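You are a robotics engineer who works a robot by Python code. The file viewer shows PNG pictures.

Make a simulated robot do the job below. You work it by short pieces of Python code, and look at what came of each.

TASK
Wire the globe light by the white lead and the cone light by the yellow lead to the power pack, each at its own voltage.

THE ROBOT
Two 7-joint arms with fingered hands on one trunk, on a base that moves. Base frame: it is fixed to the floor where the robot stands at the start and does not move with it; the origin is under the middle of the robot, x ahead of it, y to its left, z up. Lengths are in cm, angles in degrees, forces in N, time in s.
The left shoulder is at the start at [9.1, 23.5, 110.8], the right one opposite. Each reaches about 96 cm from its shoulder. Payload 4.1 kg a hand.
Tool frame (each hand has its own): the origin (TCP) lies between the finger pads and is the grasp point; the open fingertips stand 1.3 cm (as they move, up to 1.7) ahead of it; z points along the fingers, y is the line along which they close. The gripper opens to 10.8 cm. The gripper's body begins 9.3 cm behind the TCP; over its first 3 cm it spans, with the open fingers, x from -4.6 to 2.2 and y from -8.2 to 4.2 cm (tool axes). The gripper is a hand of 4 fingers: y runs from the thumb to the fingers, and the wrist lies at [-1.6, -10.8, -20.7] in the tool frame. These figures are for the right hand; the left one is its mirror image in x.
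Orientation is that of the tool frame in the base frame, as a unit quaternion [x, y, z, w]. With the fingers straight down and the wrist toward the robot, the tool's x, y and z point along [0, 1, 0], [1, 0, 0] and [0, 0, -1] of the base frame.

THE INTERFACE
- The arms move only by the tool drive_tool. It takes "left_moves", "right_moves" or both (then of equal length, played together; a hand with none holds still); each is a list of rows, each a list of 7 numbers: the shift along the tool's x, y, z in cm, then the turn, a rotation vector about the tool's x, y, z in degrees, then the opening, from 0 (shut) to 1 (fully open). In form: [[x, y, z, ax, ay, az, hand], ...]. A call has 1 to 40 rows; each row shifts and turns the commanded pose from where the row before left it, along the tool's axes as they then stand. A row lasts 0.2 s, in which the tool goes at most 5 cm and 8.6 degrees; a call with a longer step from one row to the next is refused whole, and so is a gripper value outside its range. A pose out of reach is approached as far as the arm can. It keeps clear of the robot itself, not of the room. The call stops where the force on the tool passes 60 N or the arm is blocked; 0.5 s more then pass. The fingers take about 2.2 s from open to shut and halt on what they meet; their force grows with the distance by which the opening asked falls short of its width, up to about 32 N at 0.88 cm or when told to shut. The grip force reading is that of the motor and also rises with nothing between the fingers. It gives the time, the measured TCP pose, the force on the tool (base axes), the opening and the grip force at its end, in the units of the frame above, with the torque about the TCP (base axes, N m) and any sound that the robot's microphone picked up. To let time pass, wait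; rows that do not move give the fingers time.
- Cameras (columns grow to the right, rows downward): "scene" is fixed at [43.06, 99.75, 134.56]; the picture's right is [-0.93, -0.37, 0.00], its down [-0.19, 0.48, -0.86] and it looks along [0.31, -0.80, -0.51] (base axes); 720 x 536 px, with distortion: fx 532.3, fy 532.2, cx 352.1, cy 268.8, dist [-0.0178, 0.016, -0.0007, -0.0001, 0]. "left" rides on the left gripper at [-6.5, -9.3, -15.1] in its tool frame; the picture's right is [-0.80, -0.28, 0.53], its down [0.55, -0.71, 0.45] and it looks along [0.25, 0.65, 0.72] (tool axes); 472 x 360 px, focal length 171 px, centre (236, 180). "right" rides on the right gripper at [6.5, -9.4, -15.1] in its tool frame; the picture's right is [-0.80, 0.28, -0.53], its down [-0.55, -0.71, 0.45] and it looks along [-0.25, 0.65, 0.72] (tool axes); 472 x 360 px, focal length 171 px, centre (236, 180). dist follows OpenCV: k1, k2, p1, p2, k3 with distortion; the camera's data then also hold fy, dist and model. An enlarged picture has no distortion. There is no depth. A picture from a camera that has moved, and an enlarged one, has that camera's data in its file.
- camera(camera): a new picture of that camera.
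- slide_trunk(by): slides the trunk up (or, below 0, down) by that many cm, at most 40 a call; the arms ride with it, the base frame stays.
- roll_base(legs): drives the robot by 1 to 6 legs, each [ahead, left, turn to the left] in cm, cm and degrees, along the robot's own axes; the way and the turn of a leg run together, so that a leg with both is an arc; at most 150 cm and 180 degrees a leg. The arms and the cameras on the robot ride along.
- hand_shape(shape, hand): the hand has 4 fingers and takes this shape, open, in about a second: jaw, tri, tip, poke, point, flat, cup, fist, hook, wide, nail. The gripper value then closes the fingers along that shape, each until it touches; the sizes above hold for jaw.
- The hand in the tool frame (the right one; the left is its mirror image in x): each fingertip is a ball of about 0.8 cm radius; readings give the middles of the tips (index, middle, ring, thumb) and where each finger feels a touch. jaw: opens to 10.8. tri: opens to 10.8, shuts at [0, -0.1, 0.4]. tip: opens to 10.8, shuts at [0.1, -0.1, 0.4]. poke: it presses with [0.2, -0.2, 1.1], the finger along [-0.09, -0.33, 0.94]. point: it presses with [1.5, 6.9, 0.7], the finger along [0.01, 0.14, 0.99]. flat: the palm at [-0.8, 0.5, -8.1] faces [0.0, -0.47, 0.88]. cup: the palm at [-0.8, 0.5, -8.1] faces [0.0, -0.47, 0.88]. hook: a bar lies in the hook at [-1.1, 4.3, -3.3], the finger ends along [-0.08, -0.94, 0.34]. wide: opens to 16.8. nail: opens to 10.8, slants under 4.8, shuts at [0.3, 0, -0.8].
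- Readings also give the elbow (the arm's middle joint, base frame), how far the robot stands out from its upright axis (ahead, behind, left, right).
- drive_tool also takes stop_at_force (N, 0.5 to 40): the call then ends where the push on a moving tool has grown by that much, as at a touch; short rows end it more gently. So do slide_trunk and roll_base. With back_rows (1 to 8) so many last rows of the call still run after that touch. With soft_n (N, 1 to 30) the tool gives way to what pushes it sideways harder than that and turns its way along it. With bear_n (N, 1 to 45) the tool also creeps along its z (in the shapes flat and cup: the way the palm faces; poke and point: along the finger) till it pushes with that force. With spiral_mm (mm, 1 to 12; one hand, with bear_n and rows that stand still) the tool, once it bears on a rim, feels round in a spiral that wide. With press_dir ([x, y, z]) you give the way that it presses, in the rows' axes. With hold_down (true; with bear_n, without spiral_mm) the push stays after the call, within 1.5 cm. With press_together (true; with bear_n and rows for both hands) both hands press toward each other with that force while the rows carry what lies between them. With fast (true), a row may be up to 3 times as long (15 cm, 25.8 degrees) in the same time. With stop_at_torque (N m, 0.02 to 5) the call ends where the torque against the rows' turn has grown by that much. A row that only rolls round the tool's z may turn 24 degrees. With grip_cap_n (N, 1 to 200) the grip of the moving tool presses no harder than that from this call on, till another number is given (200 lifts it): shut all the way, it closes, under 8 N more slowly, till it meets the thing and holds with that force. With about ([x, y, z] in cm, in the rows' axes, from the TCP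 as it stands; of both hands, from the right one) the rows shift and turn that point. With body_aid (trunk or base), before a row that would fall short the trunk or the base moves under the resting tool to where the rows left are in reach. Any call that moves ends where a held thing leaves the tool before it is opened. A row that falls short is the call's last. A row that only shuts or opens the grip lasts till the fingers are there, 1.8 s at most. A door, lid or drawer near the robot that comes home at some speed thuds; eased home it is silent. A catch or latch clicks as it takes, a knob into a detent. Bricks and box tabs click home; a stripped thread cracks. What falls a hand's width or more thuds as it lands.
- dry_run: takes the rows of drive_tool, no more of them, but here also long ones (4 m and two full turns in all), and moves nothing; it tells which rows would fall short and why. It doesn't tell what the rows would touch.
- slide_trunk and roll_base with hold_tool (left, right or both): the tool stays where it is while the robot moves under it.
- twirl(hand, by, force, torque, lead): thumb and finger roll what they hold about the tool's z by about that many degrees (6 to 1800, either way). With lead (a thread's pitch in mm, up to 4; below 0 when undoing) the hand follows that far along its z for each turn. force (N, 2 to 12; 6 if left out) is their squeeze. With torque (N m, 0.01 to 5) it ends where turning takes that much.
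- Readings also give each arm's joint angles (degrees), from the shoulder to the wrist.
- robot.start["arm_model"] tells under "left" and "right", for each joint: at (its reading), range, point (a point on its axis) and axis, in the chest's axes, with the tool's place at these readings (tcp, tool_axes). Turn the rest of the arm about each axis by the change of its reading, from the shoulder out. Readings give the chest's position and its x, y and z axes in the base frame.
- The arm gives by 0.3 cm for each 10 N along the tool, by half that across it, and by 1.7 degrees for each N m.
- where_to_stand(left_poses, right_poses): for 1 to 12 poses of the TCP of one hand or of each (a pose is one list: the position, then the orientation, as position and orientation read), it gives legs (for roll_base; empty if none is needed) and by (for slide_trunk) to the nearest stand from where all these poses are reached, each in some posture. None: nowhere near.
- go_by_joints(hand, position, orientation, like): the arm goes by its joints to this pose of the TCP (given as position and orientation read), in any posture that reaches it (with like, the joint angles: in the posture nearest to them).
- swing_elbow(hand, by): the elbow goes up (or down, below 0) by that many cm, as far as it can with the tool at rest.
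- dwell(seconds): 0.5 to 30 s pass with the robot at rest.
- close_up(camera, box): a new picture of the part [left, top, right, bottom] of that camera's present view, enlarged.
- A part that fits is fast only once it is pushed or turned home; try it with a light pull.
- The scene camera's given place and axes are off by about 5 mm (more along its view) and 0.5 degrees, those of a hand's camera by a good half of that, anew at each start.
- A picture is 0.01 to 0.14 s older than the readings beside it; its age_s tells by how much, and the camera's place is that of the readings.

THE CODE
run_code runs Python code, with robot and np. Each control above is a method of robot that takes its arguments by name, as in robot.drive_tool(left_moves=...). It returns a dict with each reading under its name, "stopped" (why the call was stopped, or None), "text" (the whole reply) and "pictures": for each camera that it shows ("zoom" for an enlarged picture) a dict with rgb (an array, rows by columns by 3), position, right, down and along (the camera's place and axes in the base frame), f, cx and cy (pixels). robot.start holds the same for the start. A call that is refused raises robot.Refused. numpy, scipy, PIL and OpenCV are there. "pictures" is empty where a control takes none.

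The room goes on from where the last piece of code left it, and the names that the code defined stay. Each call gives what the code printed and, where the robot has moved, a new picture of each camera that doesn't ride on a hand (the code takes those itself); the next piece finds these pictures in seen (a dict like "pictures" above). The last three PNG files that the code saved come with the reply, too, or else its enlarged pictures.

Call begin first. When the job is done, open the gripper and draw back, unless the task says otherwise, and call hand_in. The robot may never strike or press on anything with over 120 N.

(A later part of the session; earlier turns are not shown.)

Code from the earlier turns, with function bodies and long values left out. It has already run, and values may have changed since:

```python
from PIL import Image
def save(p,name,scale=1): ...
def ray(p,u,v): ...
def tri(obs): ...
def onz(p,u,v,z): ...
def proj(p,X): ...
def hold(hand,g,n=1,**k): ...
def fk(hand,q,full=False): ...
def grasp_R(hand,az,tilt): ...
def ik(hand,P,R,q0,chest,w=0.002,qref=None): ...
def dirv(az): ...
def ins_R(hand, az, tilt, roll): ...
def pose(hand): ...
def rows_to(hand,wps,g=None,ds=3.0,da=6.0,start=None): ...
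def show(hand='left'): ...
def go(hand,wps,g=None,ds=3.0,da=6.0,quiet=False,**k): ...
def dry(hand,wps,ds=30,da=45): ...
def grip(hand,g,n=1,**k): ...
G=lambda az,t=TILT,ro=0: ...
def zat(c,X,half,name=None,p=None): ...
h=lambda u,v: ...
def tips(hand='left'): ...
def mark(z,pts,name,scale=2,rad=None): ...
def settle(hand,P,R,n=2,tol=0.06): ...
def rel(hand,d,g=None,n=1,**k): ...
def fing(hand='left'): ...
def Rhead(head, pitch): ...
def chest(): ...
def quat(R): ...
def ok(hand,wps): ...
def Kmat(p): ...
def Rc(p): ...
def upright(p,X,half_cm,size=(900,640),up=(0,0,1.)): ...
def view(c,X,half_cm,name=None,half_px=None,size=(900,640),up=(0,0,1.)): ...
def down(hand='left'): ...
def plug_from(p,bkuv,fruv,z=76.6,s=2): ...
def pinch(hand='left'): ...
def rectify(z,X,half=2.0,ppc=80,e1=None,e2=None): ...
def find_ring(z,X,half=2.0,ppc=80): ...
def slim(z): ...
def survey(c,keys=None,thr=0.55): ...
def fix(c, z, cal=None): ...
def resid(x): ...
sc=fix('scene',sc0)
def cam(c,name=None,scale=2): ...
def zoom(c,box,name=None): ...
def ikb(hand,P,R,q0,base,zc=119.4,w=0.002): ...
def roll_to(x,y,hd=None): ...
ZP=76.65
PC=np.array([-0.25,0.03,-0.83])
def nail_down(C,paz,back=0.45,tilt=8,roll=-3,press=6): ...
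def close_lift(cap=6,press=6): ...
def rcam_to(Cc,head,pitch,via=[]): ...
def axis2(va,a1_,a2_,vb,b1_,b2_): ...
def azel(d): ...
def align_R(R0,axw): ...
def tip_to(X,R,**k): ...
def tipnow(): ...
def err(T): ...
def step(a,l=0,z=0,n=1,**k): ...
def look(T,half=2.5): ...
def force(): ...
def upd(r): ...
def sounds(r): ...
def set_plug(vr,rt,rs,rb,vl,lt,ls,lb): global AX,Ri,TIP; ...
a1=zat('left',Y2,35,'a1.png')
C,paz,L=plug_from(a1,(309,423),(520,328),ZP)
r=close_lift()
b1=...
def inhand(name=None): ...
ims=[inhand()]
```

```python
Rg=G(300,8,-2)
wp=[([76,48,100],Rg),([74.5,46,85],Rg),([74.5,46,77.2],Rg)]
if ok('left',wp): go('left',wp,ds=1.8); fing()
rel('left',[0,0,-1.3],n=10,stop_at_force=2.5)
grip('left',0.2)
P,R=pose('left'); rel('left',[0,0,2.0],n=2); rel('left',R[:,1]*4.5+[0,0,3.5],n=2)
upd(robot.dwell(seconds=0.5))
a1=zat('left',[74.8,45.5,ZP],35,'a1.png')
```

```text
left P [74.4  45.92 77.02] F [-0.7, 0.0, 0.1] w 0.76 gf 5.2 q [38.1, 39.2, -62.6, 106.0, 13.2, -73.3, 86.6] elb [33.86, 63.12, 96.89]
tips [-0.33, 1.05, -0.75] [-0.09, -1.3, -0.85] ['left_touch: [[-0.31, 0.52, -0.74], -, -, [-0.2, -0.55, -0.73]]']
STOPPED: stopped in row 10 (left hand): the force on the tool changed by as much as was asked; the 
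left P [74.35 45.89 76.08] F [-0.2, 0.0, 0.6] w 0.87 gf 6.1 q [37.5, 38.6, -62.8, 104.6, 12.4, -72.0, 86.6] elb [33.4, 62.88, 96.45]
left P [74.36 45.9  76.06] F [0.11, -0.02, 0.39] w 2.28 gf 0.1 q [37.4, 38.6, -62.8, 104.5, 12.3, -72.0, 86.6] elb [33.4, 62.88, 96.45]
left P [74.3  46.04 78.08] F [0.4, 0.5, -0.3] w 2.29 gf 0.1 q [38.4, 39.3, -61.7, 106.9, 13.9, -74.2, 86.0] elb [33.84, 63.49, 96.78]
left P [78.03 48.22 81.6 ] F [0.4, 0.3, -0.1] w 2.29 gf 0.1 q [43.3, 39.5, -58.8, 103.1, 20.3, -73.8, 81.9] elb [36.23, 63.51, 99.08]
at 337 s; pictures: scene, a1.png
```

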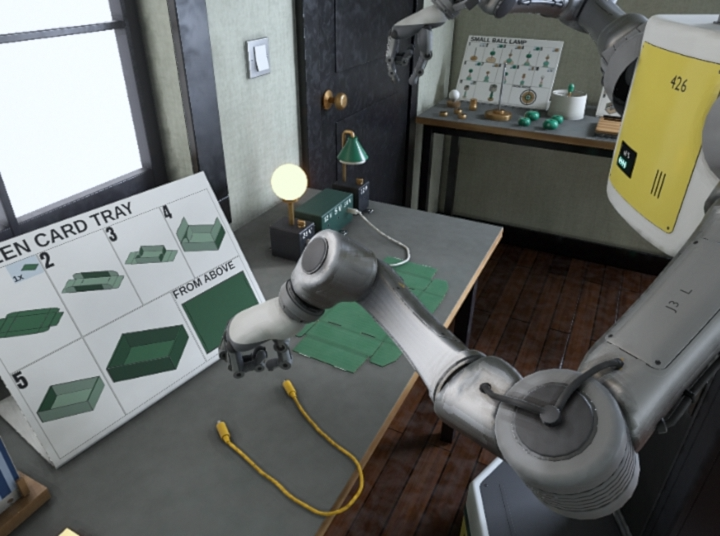

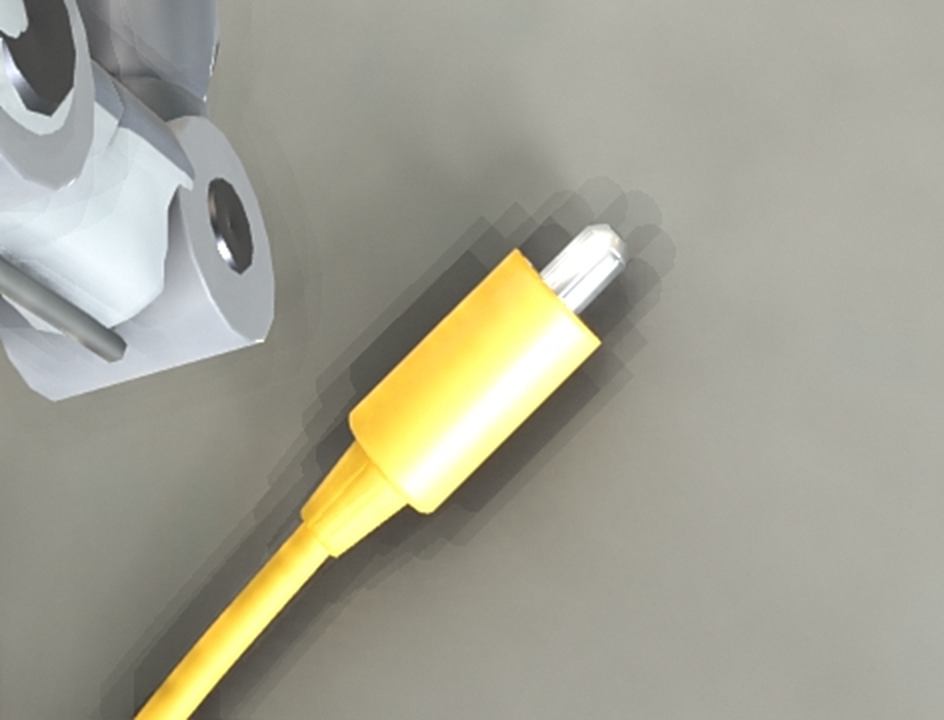

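```python
C,paz,L=plug_from(a1,(389,465.5),(559,295.5),ZP); print(C,paz,L)
nail_down(C,paz,back=1.92,tilt=5,roll=-2)
b1=zat('left',C-dirv(paz)*1.5,40); mark(b1,tips()[[0,3]],'b1.png',rad=0.8)
r=close_lift(cap=6)
inhand('b2.png')
view('scene',tips()[[0,3]].mean(0),3.5,'v0.png');
```

```text
[74.6  45.45 76.65] 318.70485541447226 2.584106696404535
STOPPED: stopped in row 9 (left hand): the force on the tool changed by as much as was asked; the c
left P [73.11 46.95 76.06] F [0.3, -0.2, 1.8] w 2.16 gf 0.1 q [37.7, 33.7, -62.4, 103.4, 9.1, -89.6, 99.0] elb [34.97, 60.49, 94.87]
left P [73.11 46.94 76.03] F [-0.32, -0.53, 4.86] w 2.11 gf 0.1 q [37.6, 33.6, -62.4, 103.3, 9.0, -89.4, 99.0] elb [34.96, 60.6, 94.76]
tips [-0.22, 1.82, -0.63] [-0.1, -1.85, -0.92] ['left_touch: [[-0.55, 1.58, 0.12], -, -, [-0.46, -1.51, 0.1]]']
left P [73.26 47.05 76.11] F [0.21, 0.61, 5.7] w 0.1 gf 5.1 q [37.6, 33.7, -62.3, 103.2, 8.9, -89.3, 99.0] elb [34.96, 60.6, 94.76]
tips [-0.39, 0.88, -0.74] [-0.16, -0.97, -0.75] ['left_touch: [[-0.56, 0.51, 0.01], -, -, [-0.36, -0.54, -0.14]]']
left P [73.1  46.89 76.9 ] F [-0.1, 1.0, -0.1] w 0.08 gf 5.5 q [38.0, 33.8, -61.7, 104.4, 9.5, -90.7, 98.5] elb [35.29, 60.47, 94.99]
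tips [-0.3, 0.82, -0.81] [-0.16, -0.95, -0.9] ['left_touch: [[-0.33, 0.3, -0.66], -, -, [-0.22, -0.29, -0.57]]']
at 346 s; pictures: scene, b1.png, b2.png, v0.png
```

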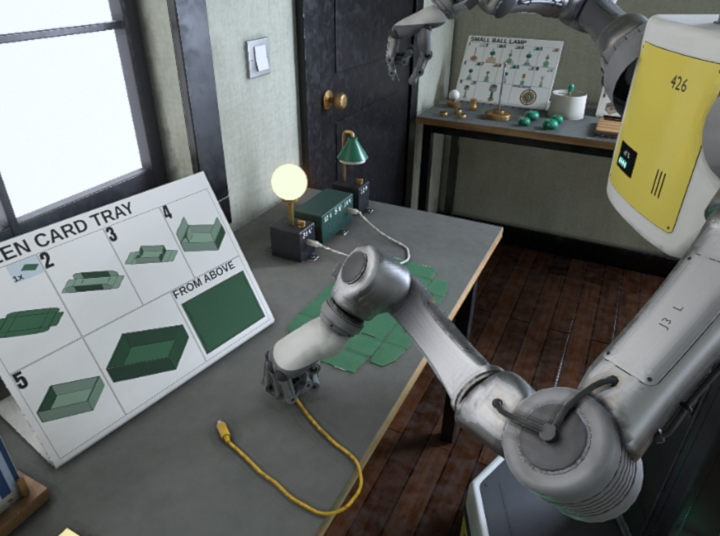

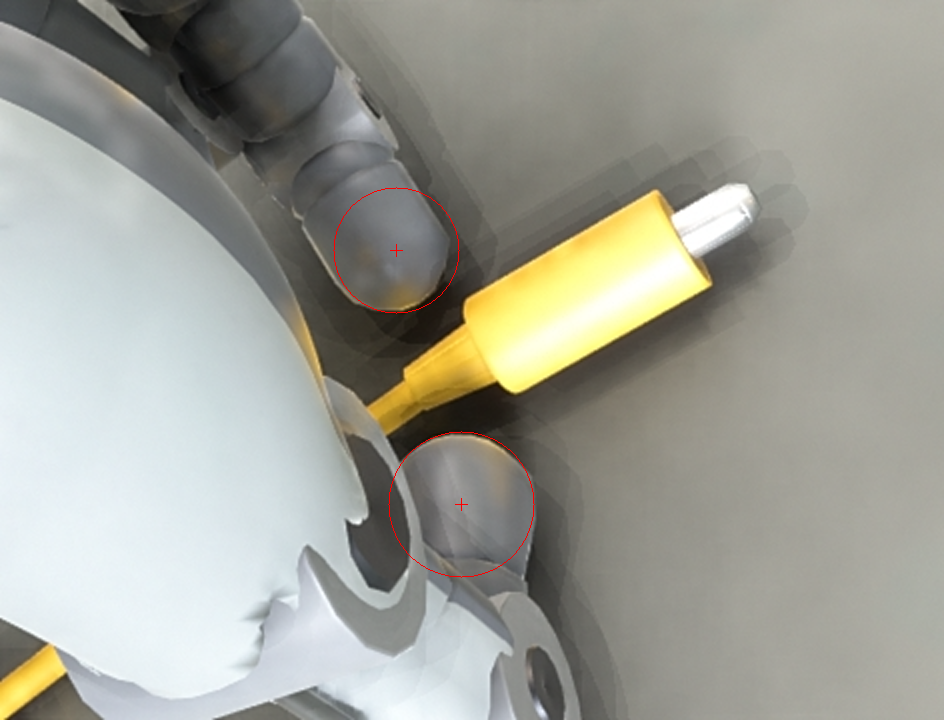

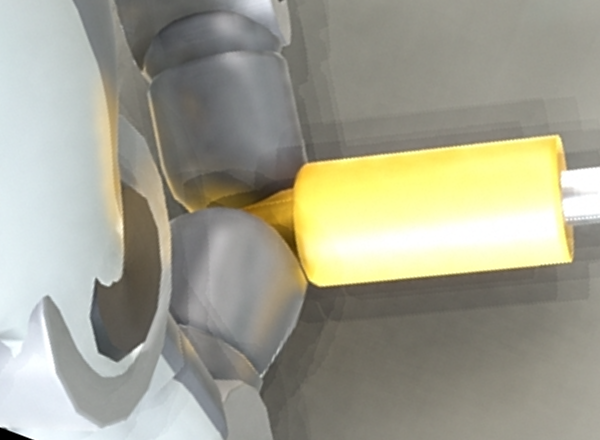

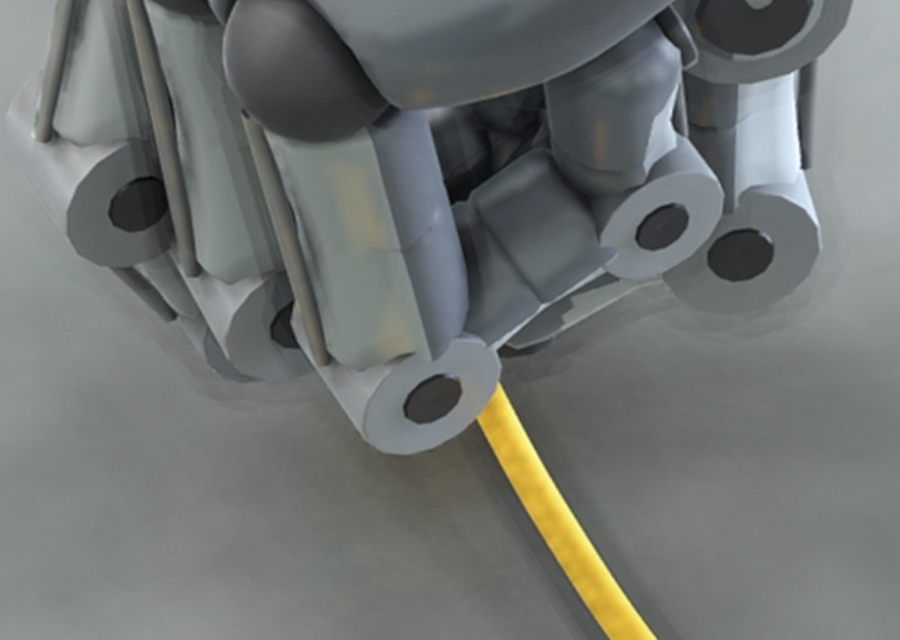

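```python
grip('left',0.0,n=4,grip_cap_n=10); fing()
wp=[([74,48,84],G(305,5)),([75,49,92],G(288,5))]
if ok('left',wp): go('left',wp,ds=1.2,da=3); fing()
upd(robot.dwell(seconds=1.5)); show()
inhand('b2.png')
view('scene',tips()[[0,3]].mean(0),3,'v0.png');
```

```text
left P [73.11 46.85 76.91] F [0.1, -0.04, -0.16] w 0.0 gf 10.2 q [38.0, 33.7, -61.7, 104.4, 9.5, -90.7, 98.5] elb [35.29, 60.47, 94.99]
tips [-0.3, 0.82, -0.81] [-0.16, -0.95, -0.9] ['left_touch: [[-0.33, 0.32, -0.64], -, -, [-0.25, -0.26, -0.7]]']
left P [75.02 49.24 92.05] F [0.3, -0.1, 0.5] w 0.0 gf 10.3 q [49.1, 48.9, -52.7, 116.0, 37.1, -79.2, 69.1] elb [35.6, 68.2, 105.79]
tips [-0.3, 0.82, -0.81] [-0.16, -0.95, -0.9] ['left_touch: [[-0.27, 0.29, -0.62], -, -, [-0.31, -0.34, -0.55]]']
left P [75.   49.24 92.01] F [-0.36, 0.23, -0.18] w 0.0 gf 9.7 q [49.1, 48.9, -52.7, 116.0, 37.1, -79.2, 69.2] elb [35.6, 68.2, 105.79]
at 352 s; pictures: scene, b2.png, v0.png
```

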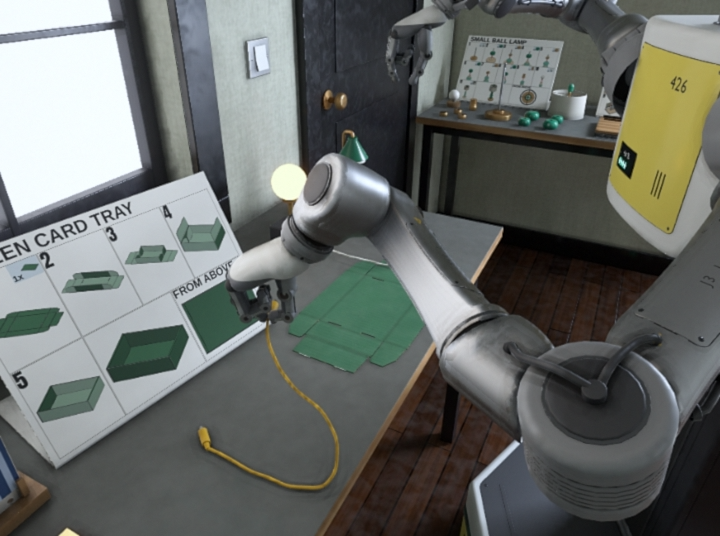

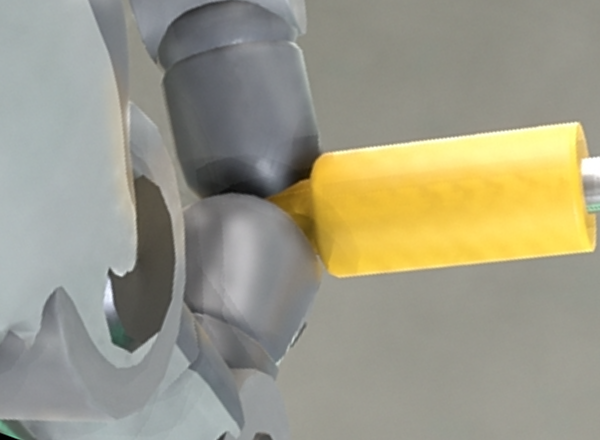

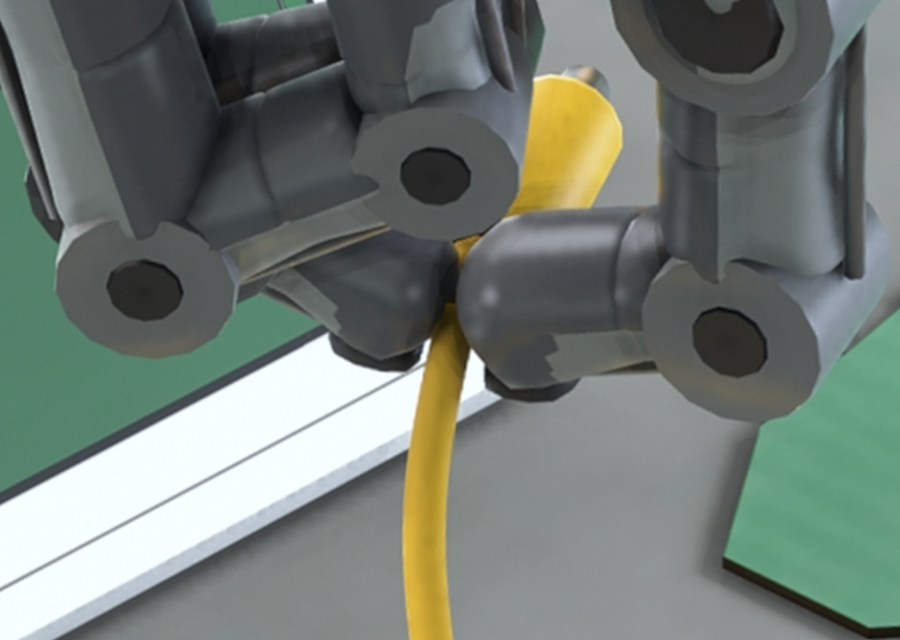

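```python
wp=[([78,54,106],G(290,5)),([79,55,116],G(290,5))]
if ok('left',wp): go('left',wp,ds=1.5,da=3); fing()
r=upd(robot.slide_trunk(by=14)); show(); fing()
inhand('b2.png')
```

```text
left P [ 78.88  54.73 115.96] F [0.6, -0.3, -0.6] w 0.0 gf 10.2 q [72.0, 53.5, -41.2, 104.9, 61.6, -92.0, 59.2] elb [40.86, 68.41, 119.98]
tips [-0.3, 0.65, -0.78] [-0.16, -0.95, -0.9] ['left_touch: [[-0.34, 0.29, -0.61], -, -, [-0.25, -0.33, -0.62]]']
left P [ 78.86  54.88 129.78] F [-0.1, 0.9, 0.4] w 0.0 gf 5.2 q [72.1, 53.9, -42.0, 105.3, 61.4, -91.3, 59.6] elb [40.9, 68.94, 133.78]
tips [-0.25, 0.72, -0.68] [-0.16, -0.95, -0.9] ['left_touch: [[-0.37, 0.32, -0.51], -, -, [-0.32, -0.23, -0.54]]']
at 361 s; pictures: scene, b2.png
```

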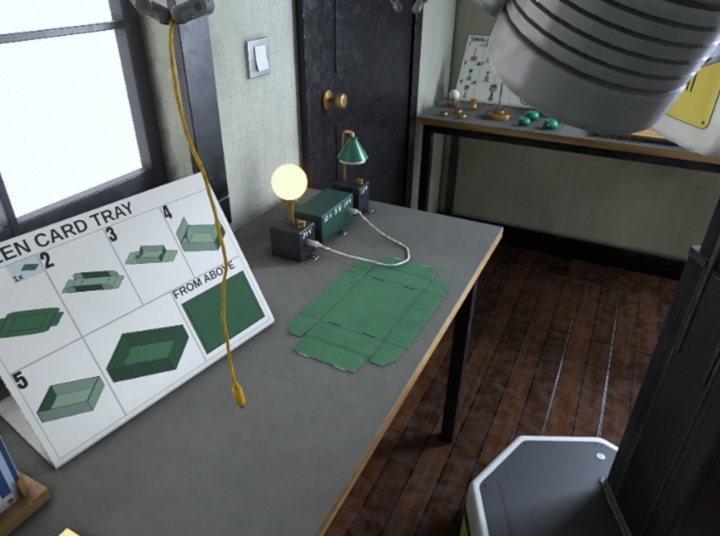

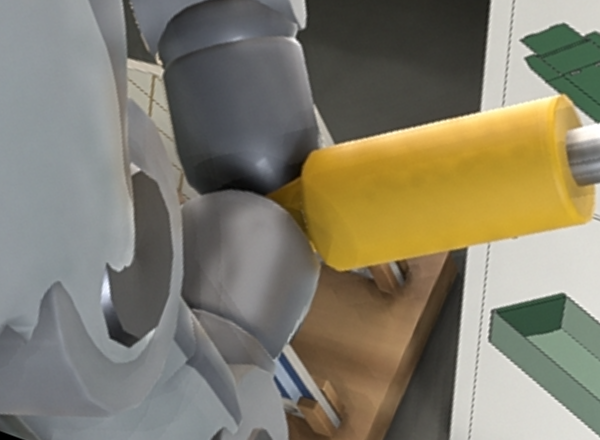

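```python
wp=[([68,45,132],G(290,5))]
if ok('left',wp): go('left',wp,ds=0.8,da=3); fing()
roll_to(18,-30); show(); fing()
wp=[([61,-19,131],G(280,5))]
if ok('left',wp): go('left',wp,ds=1.0,da=3); fing()
upd(robot.dwell(seconds=3)); show()
inhand('b2.png'); view('scene',[62,-17,85],14,'v0.png');
```

```text
left P [ 68.15  44.96 132.3 ] F [-0.3, 0.5, 0.7] w 0.0 gf 4.5 q [78.8, 60.7, -44.8, 129.9, 72.1, -98.5, 82.4] elb [37.89, 69.76, 138.9]
tips [-0.25, 0.72, -0.68] [-0.16, -0.95, -0.9] ['left_touch: [[-0.35, 0.36, -0.44], -, -, [-0.29, -0.32, -0.57]]']
[18.06, -29.26, 19.7] [63.4, 28.9, 55.4, 69.7]
left P [ 67.7    4.09 132.35] F [-0.1, -0.1, -0.4] w 0.0 gf 4.8 q [78.9, 60.5, -44.9, 129.8, 72.1, -98.9, 82.9] elb [37.83, 28.76, 138.86]
tips [-0.25, 0.72, -0.68] [-0.16, -0.95, -0.9] ['left_touch: [[-0.42, 0.23, -0.5], -, -, [-0.34, -0.28, -0.53]]']
left P [ 60.84 -19.03 131.03] F [0.6, -0.7, -0.2] w 0.0 gf 4.5 q [100.9, 40.3, -59.6, 140.0, 78.0, -98.8, 111.9] elb [48.22, 16.62, 147.2]
tips [-0.25, 0.72, -0.68] [-0.16, -0.95, -0.9] ['left_touch: [[-0.41, 0.33, -0.52], -, -, [-0.34, -0.28, -0.46]]']
left P [ 60.78 -18.95 131.  ] F [0.06, 0.0, -0.21] w 0.0 gf 4.4 q [100.8, 40.4, -59.5, 140.0, 78.0, -98.7, 111.8] elb [48.39, 16.75, 147.04]
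at 380 s; pictures: scene, b2.png, v0.png
```

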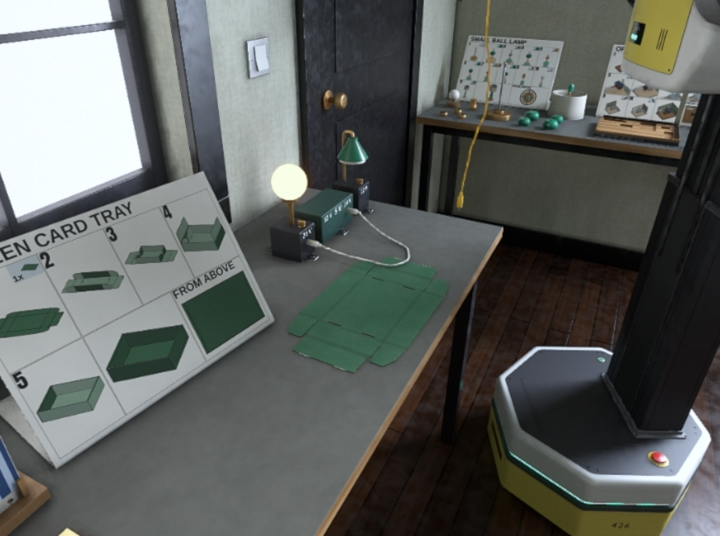

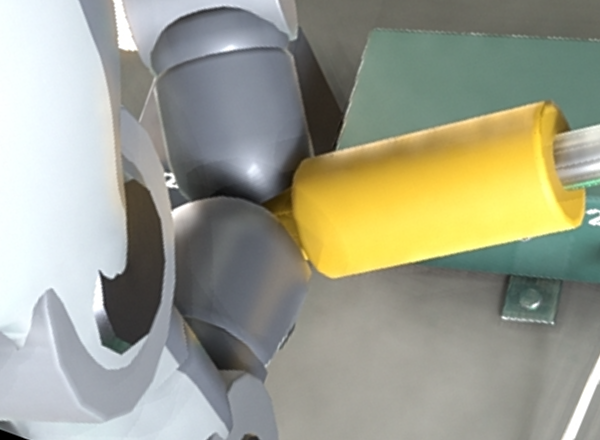

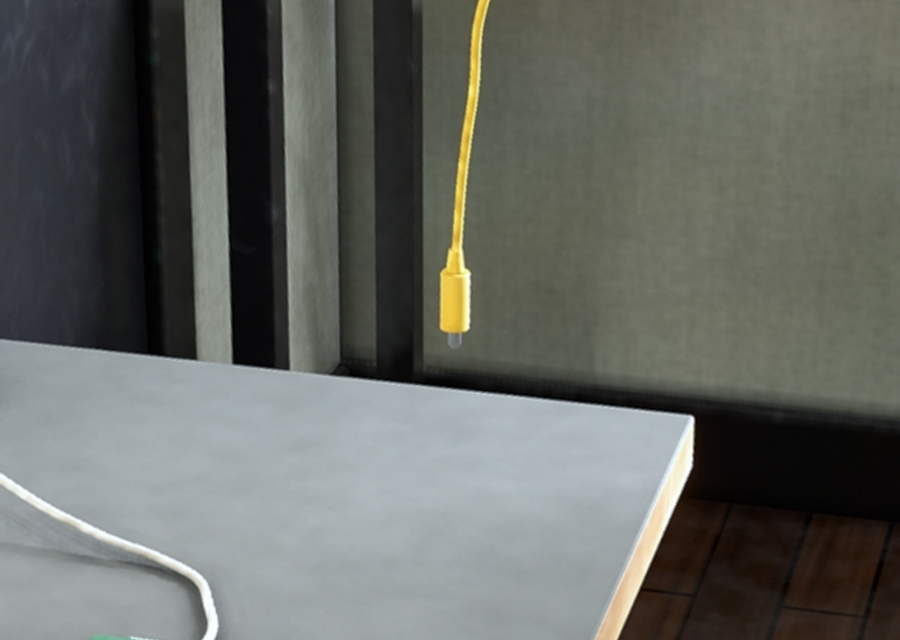

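```python
Ra=G(280,5)
wp1=[([60.5,-17,123.5],Ra),([60.8,-11,119.5],Ra),([62,2,107.5],Ra)]
wp2=[([67,6,98],Ra),([71,-5,88],G(283,5)),([72,-17,80],G(285,5))]
if ok('left',wp1+wp2): go('left',wp1,ds=1.0); fing()
view('scene',[66,-8,82],17,'v0.png');
```

```text
>>> heard: thud
left P [ 62.06   2.11 107.58] F [-0.1, -0.8, 1.1] w 0.0 gf 10.0 q [106.2, 63.1, -133.2, 138.9, 19.3, -48.1, 122.9] elb [36.67, 26.62, 148.96]
tips [-0.4, 0.53, -0.81] [-0.36, -0.56, -0.82] []
at 389 s; pictures: scene, v0.png
```

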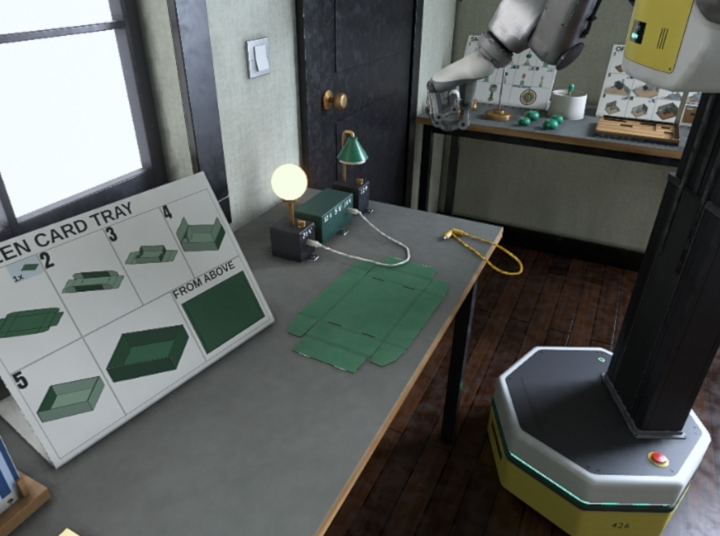

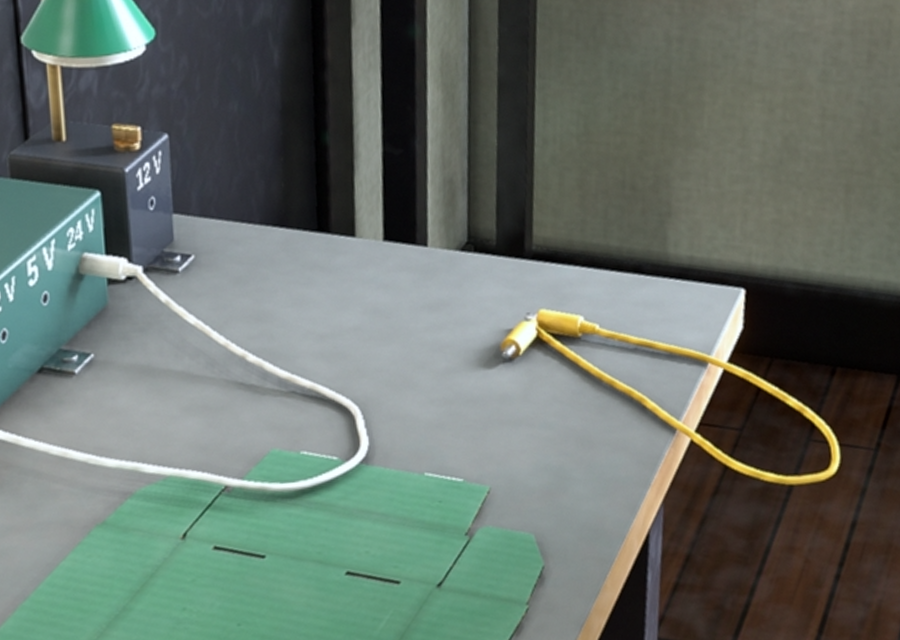

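```python
grip('left',0.2)
upd(robot.slide_trunk(by=-14)); show()
upd(robot.swing_elbow(hand='left',by=-30)); show()
print(onz(sc,449,235,ZP),onz(sc,459,232,ZP))
wp=[([62,-12,90],G(330,8)),([61,-10,86],G(345,8))]
if ok('left',wp): go('left',wp)
upd(robot.dwell(seconds=0.5))
p=cam('left','l.png')
def topview(z,X,half,name=None,zz=ZP,ppc=70):
    im,back=rectify(z,[X[0],X[1],zz],half,ppc,e1=np.array([0,-1.,0]),e2=np.array([-1.,0,0]))
    if name: Image.fromarray(im).save(name)
    return back
a1=zat('left',[61.5,-17.5,ZP],60,'a1.png')
bk=topview(a1,[61.5,-17.5],6,'t.png')
```

```text
left P [ 62.06   2.09 107.58] F [0.05, -0.23, -0.08] w 2.29 gf 0.0 q [106.2, 63.1, -133.2, 138.9, 19.3, -48.1, 123.0] elb [36.67, 26.62, 148.96]
left P [61.95  2.05 93.56] F [0.6, 0.4, 0.1] w 2.3 gf 0.1 q [106.4, 63.0, -133.2, 139.0, 19.4, -48.1, 123.0] elb [36.7, 27.06, 135.09]
left P [62.05  2.17 93.59] F [-0.1, -0.1, 0.3] w 2.29 gf 0.0 q [42.5, 55.0, -52.6, 140.9, 35.2, -87.0, 74.3] elb [30.06, 28.78, 104.72]
[ 63.57 -17.47  76.65] [ 61.65 -20.02  76.65]
left hand would fall short: row 3 (row 3: joint 6, 7 at its end (1 is at the shoulder); short by 1.8 cm and 6.0 degrees; another posture of the arm reaches the last pose; with body_aid the robot looks for a place from which the rows are in reach)
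left fingertips at the last pose, as now bent (base frame): [[61.7, -8.3, 86.6], [59.4, -10.1, 90.8], [57.5, -10.0, 91.4], [60.5, -11.9, 86.7]]
at 395 s; pictures: scene, l.png, a1.png, t.png
```

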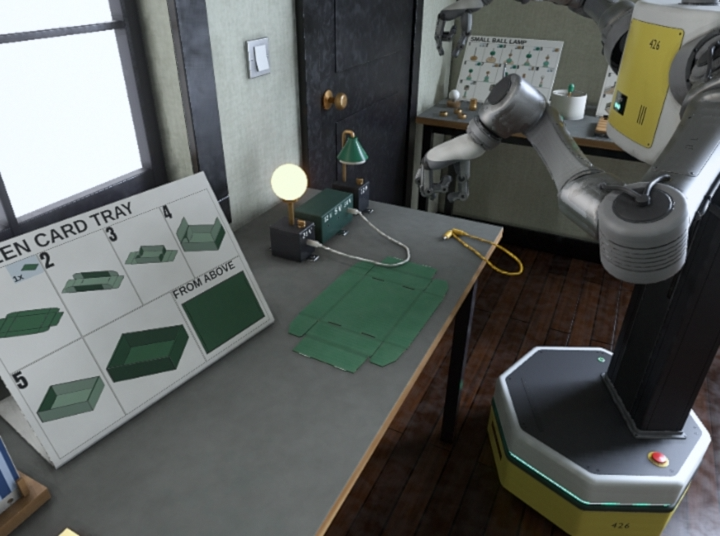

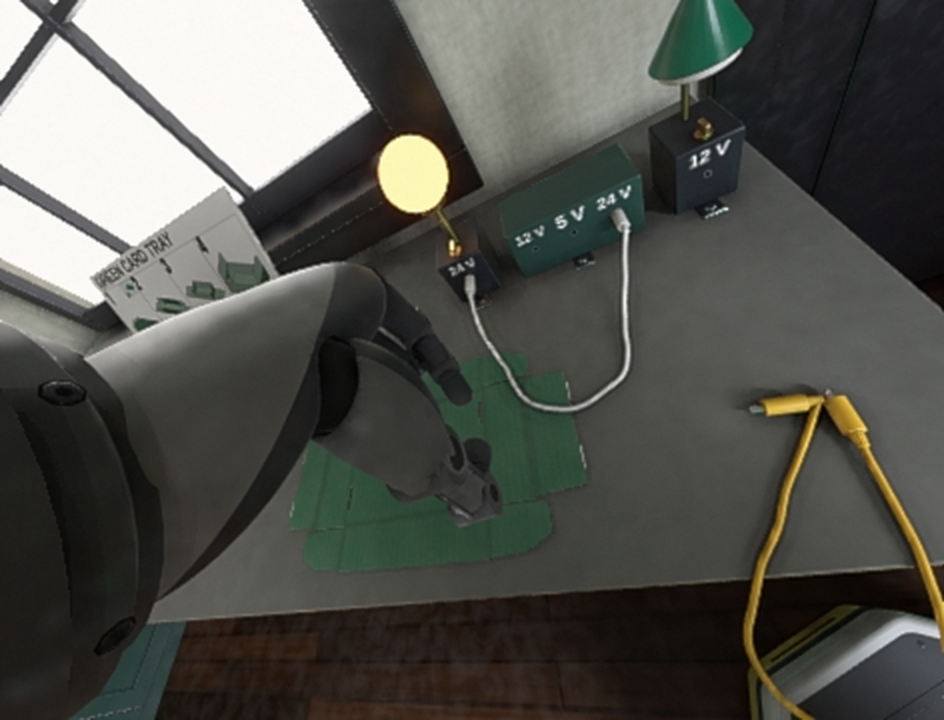

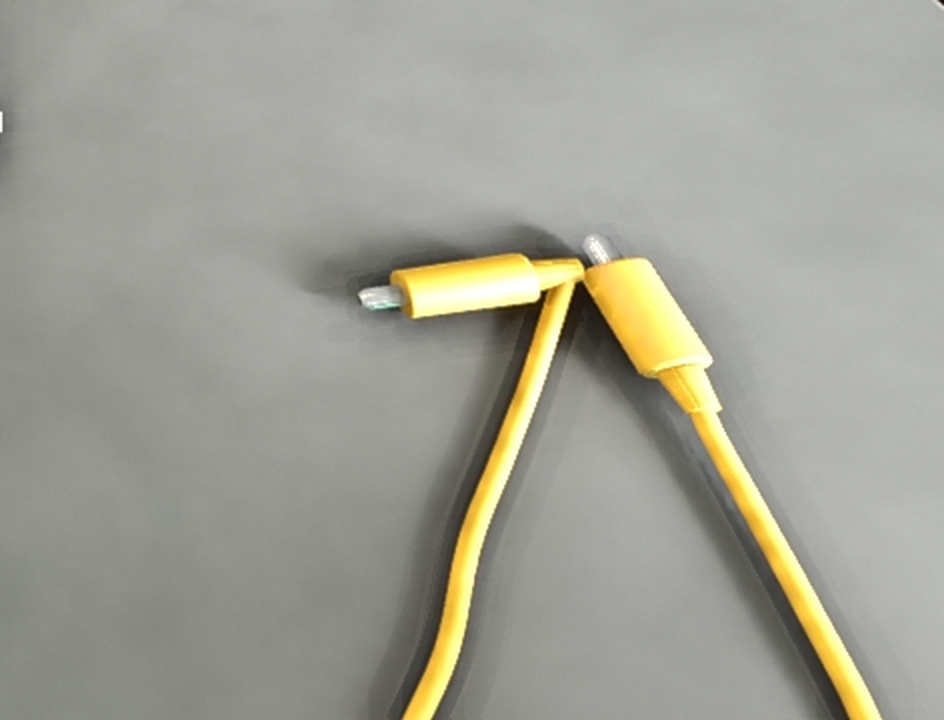

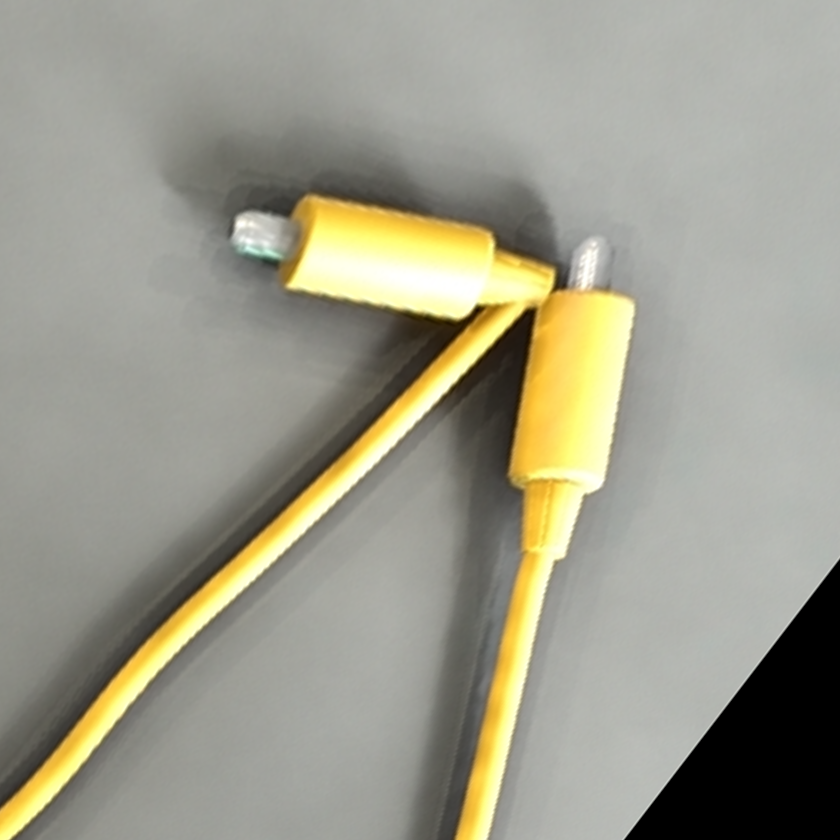

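```python
print(bk(570,388),bk(386,257))
B=np.array([61.96,-19.64,ZP]); baz=352
for base in [(18,-29,20),(10,-30,20),(8,-34,30),(4,-30,25),(14,-38,35)]:
    print(base); q=np.array([45,20,-60,100,20,-90,120.])
    for n,P,a,ro in [('hover',B+[0,4.5,5],baz,-2),('B',B+[-0.5,0,-0.6],baz,-2),('up',B+[3,0,5],baz,-2),('cone',[86,-23.7,79.5],355,0)]:
        q,e,el=ikb('left',P,G(a,8,ro),q,base,w=0.004); print('  ',n,q.round(0),round(e,2),el)
Rg=G(baz,8,-2)
dry('left',[([64,-10,88],G(320,8)),(B+[0,4.5,5],Rg),(B+[-0.5,0,-0.6],Rg)])
```

```text
[ 61.95 -19.65  76.65] [ 63.82 -17.02  76.65]
(18, -29, 20)
   hover [  69.   18.  -92.  118.   54. -115.  172.] 3.25 [ 51.65  10.03 107.2 ]
   B [  63.   10.  -95.  108.   47. -115.  172.] 2.95 [ 50.67   5.01 101.69]
   up [  72.   10.  -91.  107.   57. -115.  172.] 2.58 [ 53.71   4.31 107.72]
   cone [ 82. -19. -97.  35.  64. -91. 144.] 0.03 [ 53.52 -15.28 109.54]
(10, -30, 20)
   hover [  72.   14.  -91.  104.   53. -115.  170.] 0.01 [ 45.09   5.95 108.  ]
   B [  69.    6.  -96.   95.   51. -111.  172.] 0.0 [ 45.13   0.93 105.14]
   up [  77.    7.  -93.   94.   58. -110.  169.] 0.0 [ 47.04   0.59 110.08]
   cone [  86.  -23. -121.   21.   88.  -72.  137.] 3.96 [ 44.85 -18.79 110.27]
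(8, -34, 30)
   hover [  66.    5.  -84.   92.   38. -115.  150.] 0.01 [ 36.52   2.13 103.48]
   B [  64.   -2.  -90.   83.   37. -110.  153.] 0.0 [ 36.54  -2.46 101.23]
   up [  71.   -2.  -86.   81.   43. -111.  151.] 0.0 [ 38.92  -2.99 105.63]
   cone [  86.  -23. -111.   28.   73.  -66.  137.] 7.17 [ 40.48 -17.36 110.84]
(4, -30, 25)
   hover [  65.    2.  -80.   83.   36. -115.  148.] 0.01 [ 35.71   1.57 102.9 ]
   B [  63.   -6.  -86.   73.   36. -109.  151.] 0.0 [ 35.28  -3.33 101.05]
   up [  71.   -6.  -83.   70.   41. -110.  148.] 0.0 [ 37.53  -4.03 105.38]
   cone [  87.  -23. -118.   24.   80.  -62.  138.] 9.16 [ 37.81 -16.01 110.67]
(14, -38, 35)
   hover [  68.   10.  -89.  104.   41. -115.  155.] 0.01 [ 38.52   3.32 104.82]
   B [  65.    3.  -95.   96.   39. -112.  159.] 0.0 [ 39.07  -1.05 102.03]
   up [  72.    2.  -91.   95.   45. -112.  157.] 0.0 [ 41.54  -1.39 106.61]
   cone [  86.  -23. -106.   34.   68.  -73.  137.] 4.09 [ 44.91 -18.75 110.9 ]
left hand would fall short: row 2, 3 (row 2: joint 6, 7 at its end (1 is at the shoulder); short by 3.1 cm and 12.0 degrees; the last pose is in reach with the trunk moved by -5.0 cm; with body_aid the robot looks for a place from which the rows are in reach)
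left fingertips at the last pose, as now bent (base frame): [[62.0, -17.9, 76.7], [60.0, -20.1, 80.9], [58.0, -20.2, 81.5], [61.3, -21.6, 76.8]]
at 395 s; pictures: scene
```

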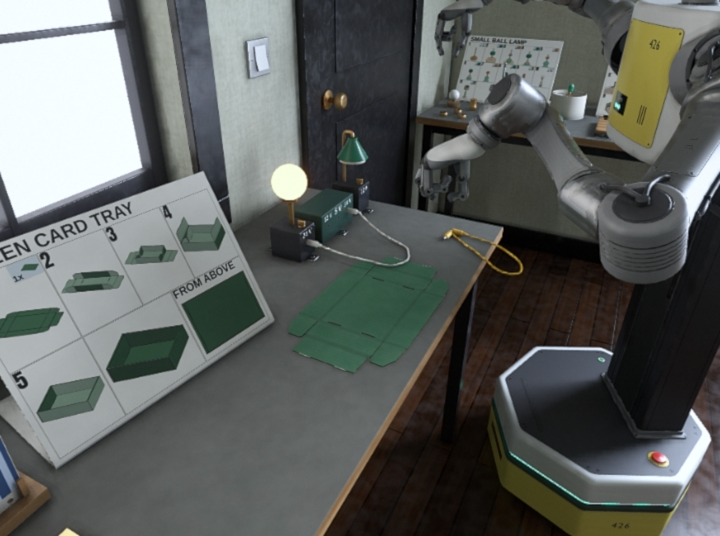

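```python
for base,zc in [((18,-29,20),132),((10,-30,20),119.4),((10,-30,20),130),((6,-32,25),128),((12,-36,35),130),((2,-32,30),125)]:
    print(base,zc); 
    for n,P,a,ro in [('hover',B+[0,4.5,5],baz,-2),('B',B+[-0.5,0,-0.6],baz,-2)]:
        for q0 in ([15,0,-30,100,0,-90,110.],[55,10,-80,90,30,-100,150.]):
            q,e,el=ikb('left',P,G(a,8,ro),np.array(q0),base,zc=zc,w=0.004); print('  ',n,q.round(0),round(e,2),el)
```

```text
(18, -29, 20) 132
   hover [  12.   -8.  -57.   86.  -33. -111.  115.] 0.0 [27.91 -8.62 95.56]
   hover [  54.   11.  -98.  101.   35. -115.  172.] 0.08 [ 46.75   6.12 109.19]
   B [  12.  -11.  -61.   74.  -31. -106.  125.] 0.0 [ 28.21 -10.91  96.01]
   B [  40.    2.  -92.   85.   18. -114.  161.] 0.0 [ 41.14  -0.23 102.2 ]
(10, -30, 20) 119.4
   hover [  23.  -20.  -39.   85.  -43. -115.   96.] 0.01 [ 27.68 -15.08  87.41]
   hover [  72.   14.  -91.  104.   53. -115.  170.] 0.01 [ 45.1    5.94 108.01]
   B [  24.  -17.  -50.   77.  -32. -115.  112.] 0.01 [ 27.82 -13.67  87.08]
   B [  64.    5.  -92.   94.   45. -115.  168.] 0.01 [ 43.66   1.08 102.26]
(10, -30, 20) 130
   hover [  24.  -10.  -52.   76.  -25. -110.  116.] 0.0 [27.4  -8.99 96.55]
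   hover [  51.    8.  -86.   88.   27. -113.  155.] 0.0 [ 38.55   3.01 106.18]
   B [  24.  -14.  -57.   64.  -23. -104.  125.] 0.01 [ 27.51 -11.82  97.07]
   B [  48.   -1.  -90.   75.   25. -107.  156.] 0.0 [ 37.54  -2.59 103.96]
(6, -32, 25) 128
   hover [  34.  -12.  -53.   68.  -18. -107.  116.] 0.0 [ 26.44 -10.24  97.75]
   hover [  58.    3.  -86.   79.   30. -108.  149.] 0.0 [ 34.86   0.29 107.14]
   B [  33.  -17.  -58.   55.  -17. -100.  124.] 0.01 [ 26.42 -13.56  98.27]
   B [  54.   -6.  -90.   66.   28. -102.  150.] 0.0 [ 33.96  -5.5  104.85]
(12, -36, 35) 130
   hover [  28.  -12.  -60.   73.  -21. -104.  112.] 0.0 [ 25.38 -12.5   97.71]
   hover [  55.    1.  -91.   84.   26. -106.  147.] 0.0 [ 34.06  -0.51 107.54]
   B [ 26. -16. -65.  61. -21. -98. 120.] 0.01 [ 25.31 -15.69  97.86]
   B [  51.   -7.  -95.   72.   23. -101.  149.] 0.0 [ 33.49  -6.02 104.97]
(2, -32, 30) 125
   hover [  45.  -18.  -55.   56.  -10. -103.  117.] 0.01 [ 25.69 -11.17  99.67]
   hover [  65.   -6.  -86.   67.   34. -102.  143.] 0.0 [ 31.4   -2.96 107.58]
   B [ 46. -23. -64.  43.  -3. -96. 127.] 0.01 [ 25.99 -14.56 100.74]
   B [ 62. -15. -91.  52.  33. -96. 144.] 0.01 [ 30.36  -9.3  105.46]
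at 395 s; pictures: none, as the robot has not moved
```

```python
upd(robot.slide_trunk(by=7))
roll_to(8,-33,30); show()
Rg=G(baz,8,-2)
wp=[([62,-10,90],G(320,8)),(B+[-0.5,4.0,4.5],Rg)]
if ok('left',wp+[(B+[-0.5,0,2],Rg),(B+[-0.5,0,-0.6],Rg)]): go('left',wp)
upd(robot.dwell(seconds=0.5))
a1=zat('left',B,40,'a1.png')
```

```text
[8.19, -33.4, 29.8] [58.3, 28.9, 58.3, 69.5]
left P [ 46.05   5.27 100.61] F [0.8, 0.1, 0.4] w 2.29 gf 0.0 q [42.7, 55.0, -52.5, 141.1, 35.5, -87.3, 74.3] elb [10.08, 26.77, 111.63]
left P [ 61.33 -15.59  80.93] F [0.0, -0.1, -0.5] w 2.29 gf 0.0 q [47.0, -3.4, -74.6, 78.9, 9.8, -113.1, 134.1] elb [30.3, -2.64, 99.9]
at 404 s; pictures: scene, a1.png
```

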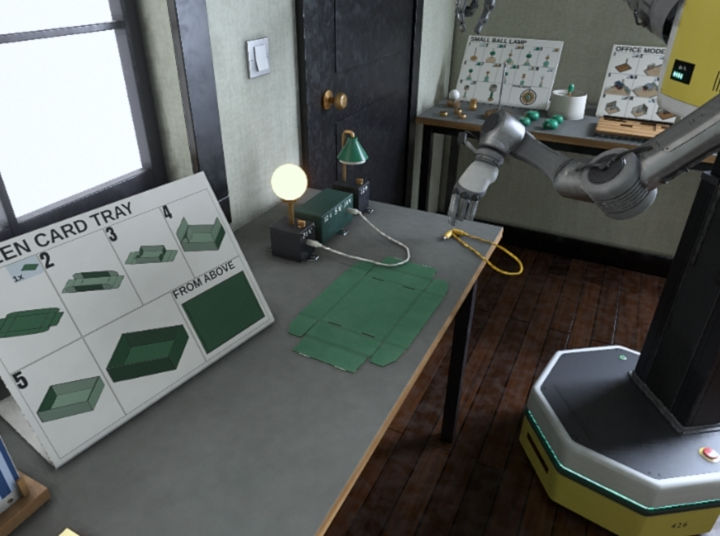

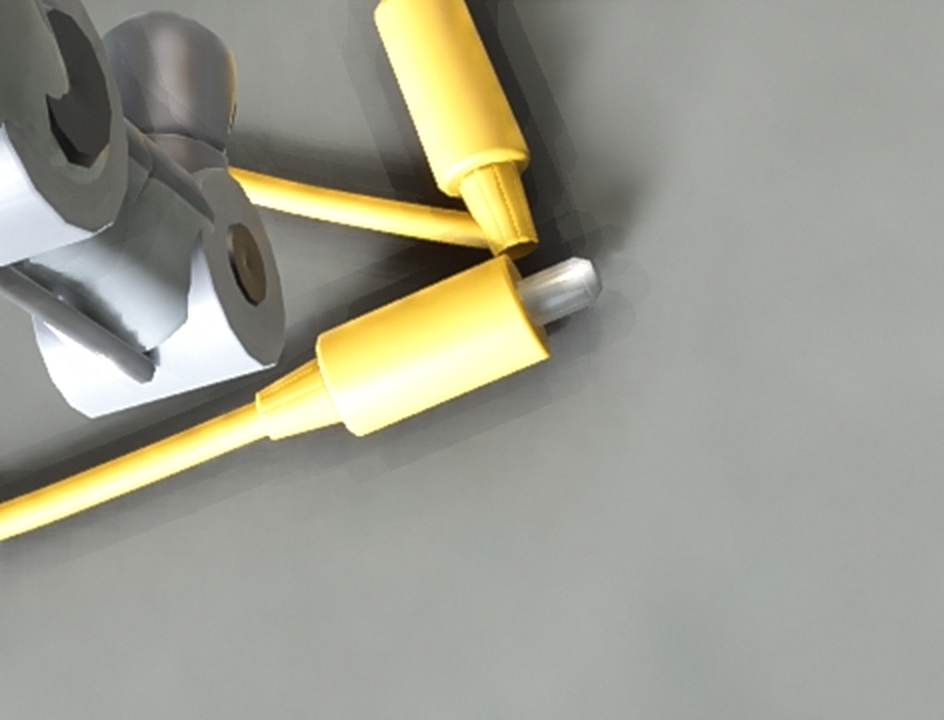

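```python
C,paz,L=plug_from(a1,(340,387),(526.5,306),ZP); print(C,paz,L)
grip('left',0.17)
Rg=G(paz,8,-2); X=C-0.55*dirv(paz)-0.08*dirv(paz+90); X[2]=76.9; Pg=X-Rg@PC
go('left',[(Pg+[0,0,3],Rg),(Pg+[0,0,1.0],Rg)],ds=1.0)
upd(robot.dwell(seconds=0.5)); print(pose('left')[0]-Pg)
b1=zat('left',C,35); t=tips()[[0,3]]; t[:,2]=76.85; mark(b1,t,'b1.png',rad=0.8)
```

```text
[ 61.61 -19.25  76.65] 350.43168119113625 2.5790306992530208
left P [ 61.6  -15.57  80.88] F [-0.05, -0.02, 0.05] w 1.84 gf 0.0 q [47.0, -3.5, -74.6, 78.7, 9.9, -113.1, 134.0] elb [30.32, -3.17, 99.76]
left P [ 60.91 -19.14  77.41] F [-0.1, -0.3, 0.7] w 1.9 gf 0.0 q [53.1, -5.0, -86.7, 75.4, 22.7, -108.0, 145.8] elb [32.63, -3.71, 101.9]
[-0.02  0.08  1.38]
at 407 s; pictures: scene, b1.png
```

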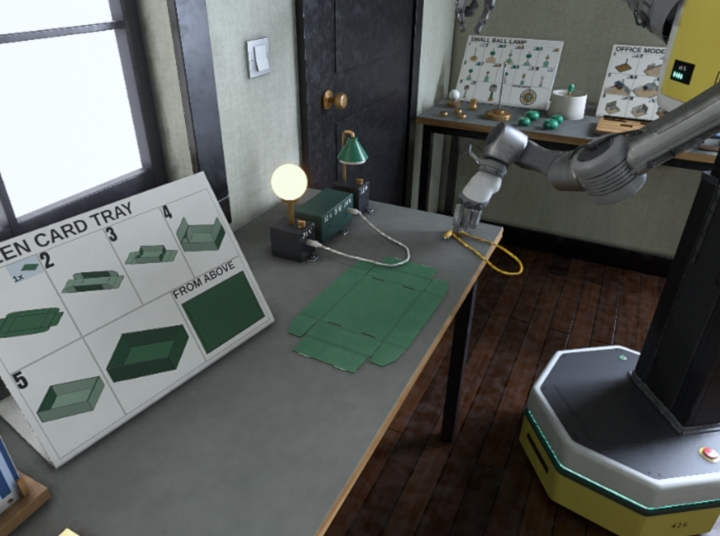

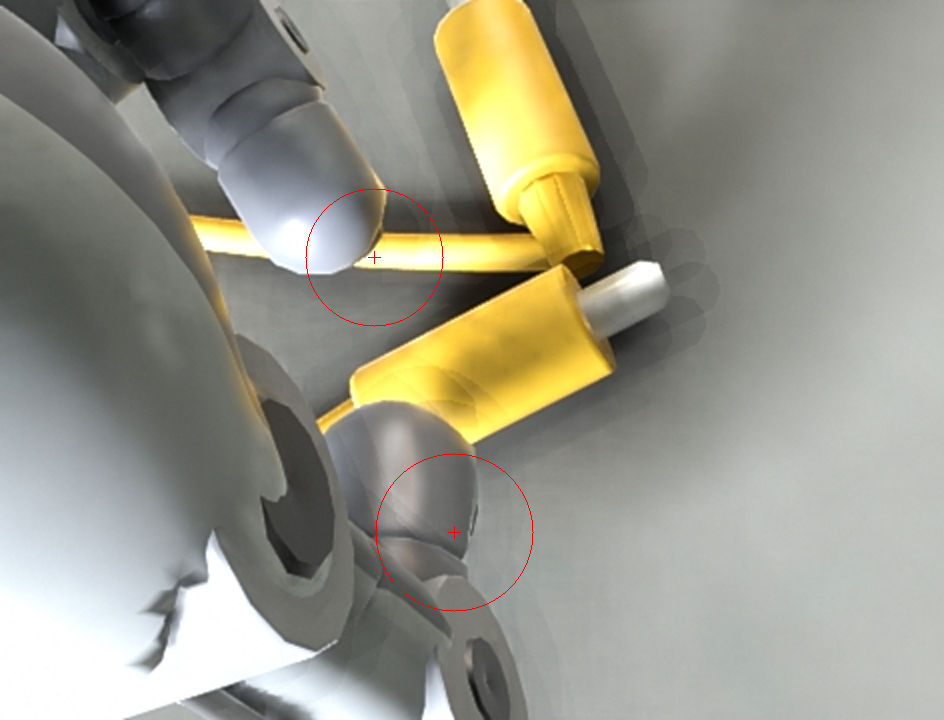

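```python
pd=dirv(paz)
rel('left',-1.4*pd-0.12*dirv(paz+90),n=2)
rel('left',[0,0,-1.0],n=3); rel('left',[0,0,-1.0],n=10,stop_at_force=2.5); fing()
b1=zat('left',C,35); mark(b1,tips()[[0,3]],'b1.png',rad=0.8)
rel('left',1.45*pd,n=7,stop_at_force=6); fing()
upd(robot.dwell(seconds=0.5)); show()
b2=zat('left',C,35); mark(b2,tips()[[0,3]],'b2.png',rad=0.8)
view('scene',C,4,'v0.png');
```

```text
left P [ 59.36 -19.09  77.39] F [0.5, -0.9, 0.4] w 1.9 gf 0.0 q [54.2, -3.2, -89.3, 79.7, 25.5, -109.0, 149.5] elb [32.8, -2.5, 102.64]
left P [ 59.55 -19.07  76.17] F [0.3, 0.2, -0.5] w 1.9 gf 0.1 q [57.3, -3.0, -93.7, 79.0, 30.6, -106.0, 153.5] elb [33.91, -2.3, 104.16]
STOPPED: stopped in row 4 (left hand): the force on the tool changed by as much as was asked; the c
left P [ 59.5  -19.04  76.08] F [1.2, 0.0, 0.3] w 1.88 gf 0.2 q [59.1, -2.8, -95.5, 79.4, 33.3, -104.9, 155.3] elb [34.59, -2.05, 104.61]
tips [-0.23, 1.7, -0.79] [-0.09, -1.78, -0.9] ['left_touch: [-, -, -, [0.41, -1.13, -0.13]]']
left P [ 60.97 -19.22  76.05] F [0.1, -0.1, 0.5] w 1.87 gf 0.2 q [59.8, -4.3, -95.1, 75.8, 33.7, -103.3, 153.8] elb [35.04, -2.88, 105.28]
tips [-0.23, 1.7, -0.79] [-0.09, -1.78, -0.9] []
left P [ 60.97 -19.22  76.05] F [-0.03, 0.08, 0.13] w 1.87 gf 0.1 q [59.8, -4.3, -95.1, 75.8, 33.7, -103.3, 153.8] elb [35.04, -2.88, 105.28]
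at 413 s; pictures: scene, b1.png, b2.png, v0.png
```

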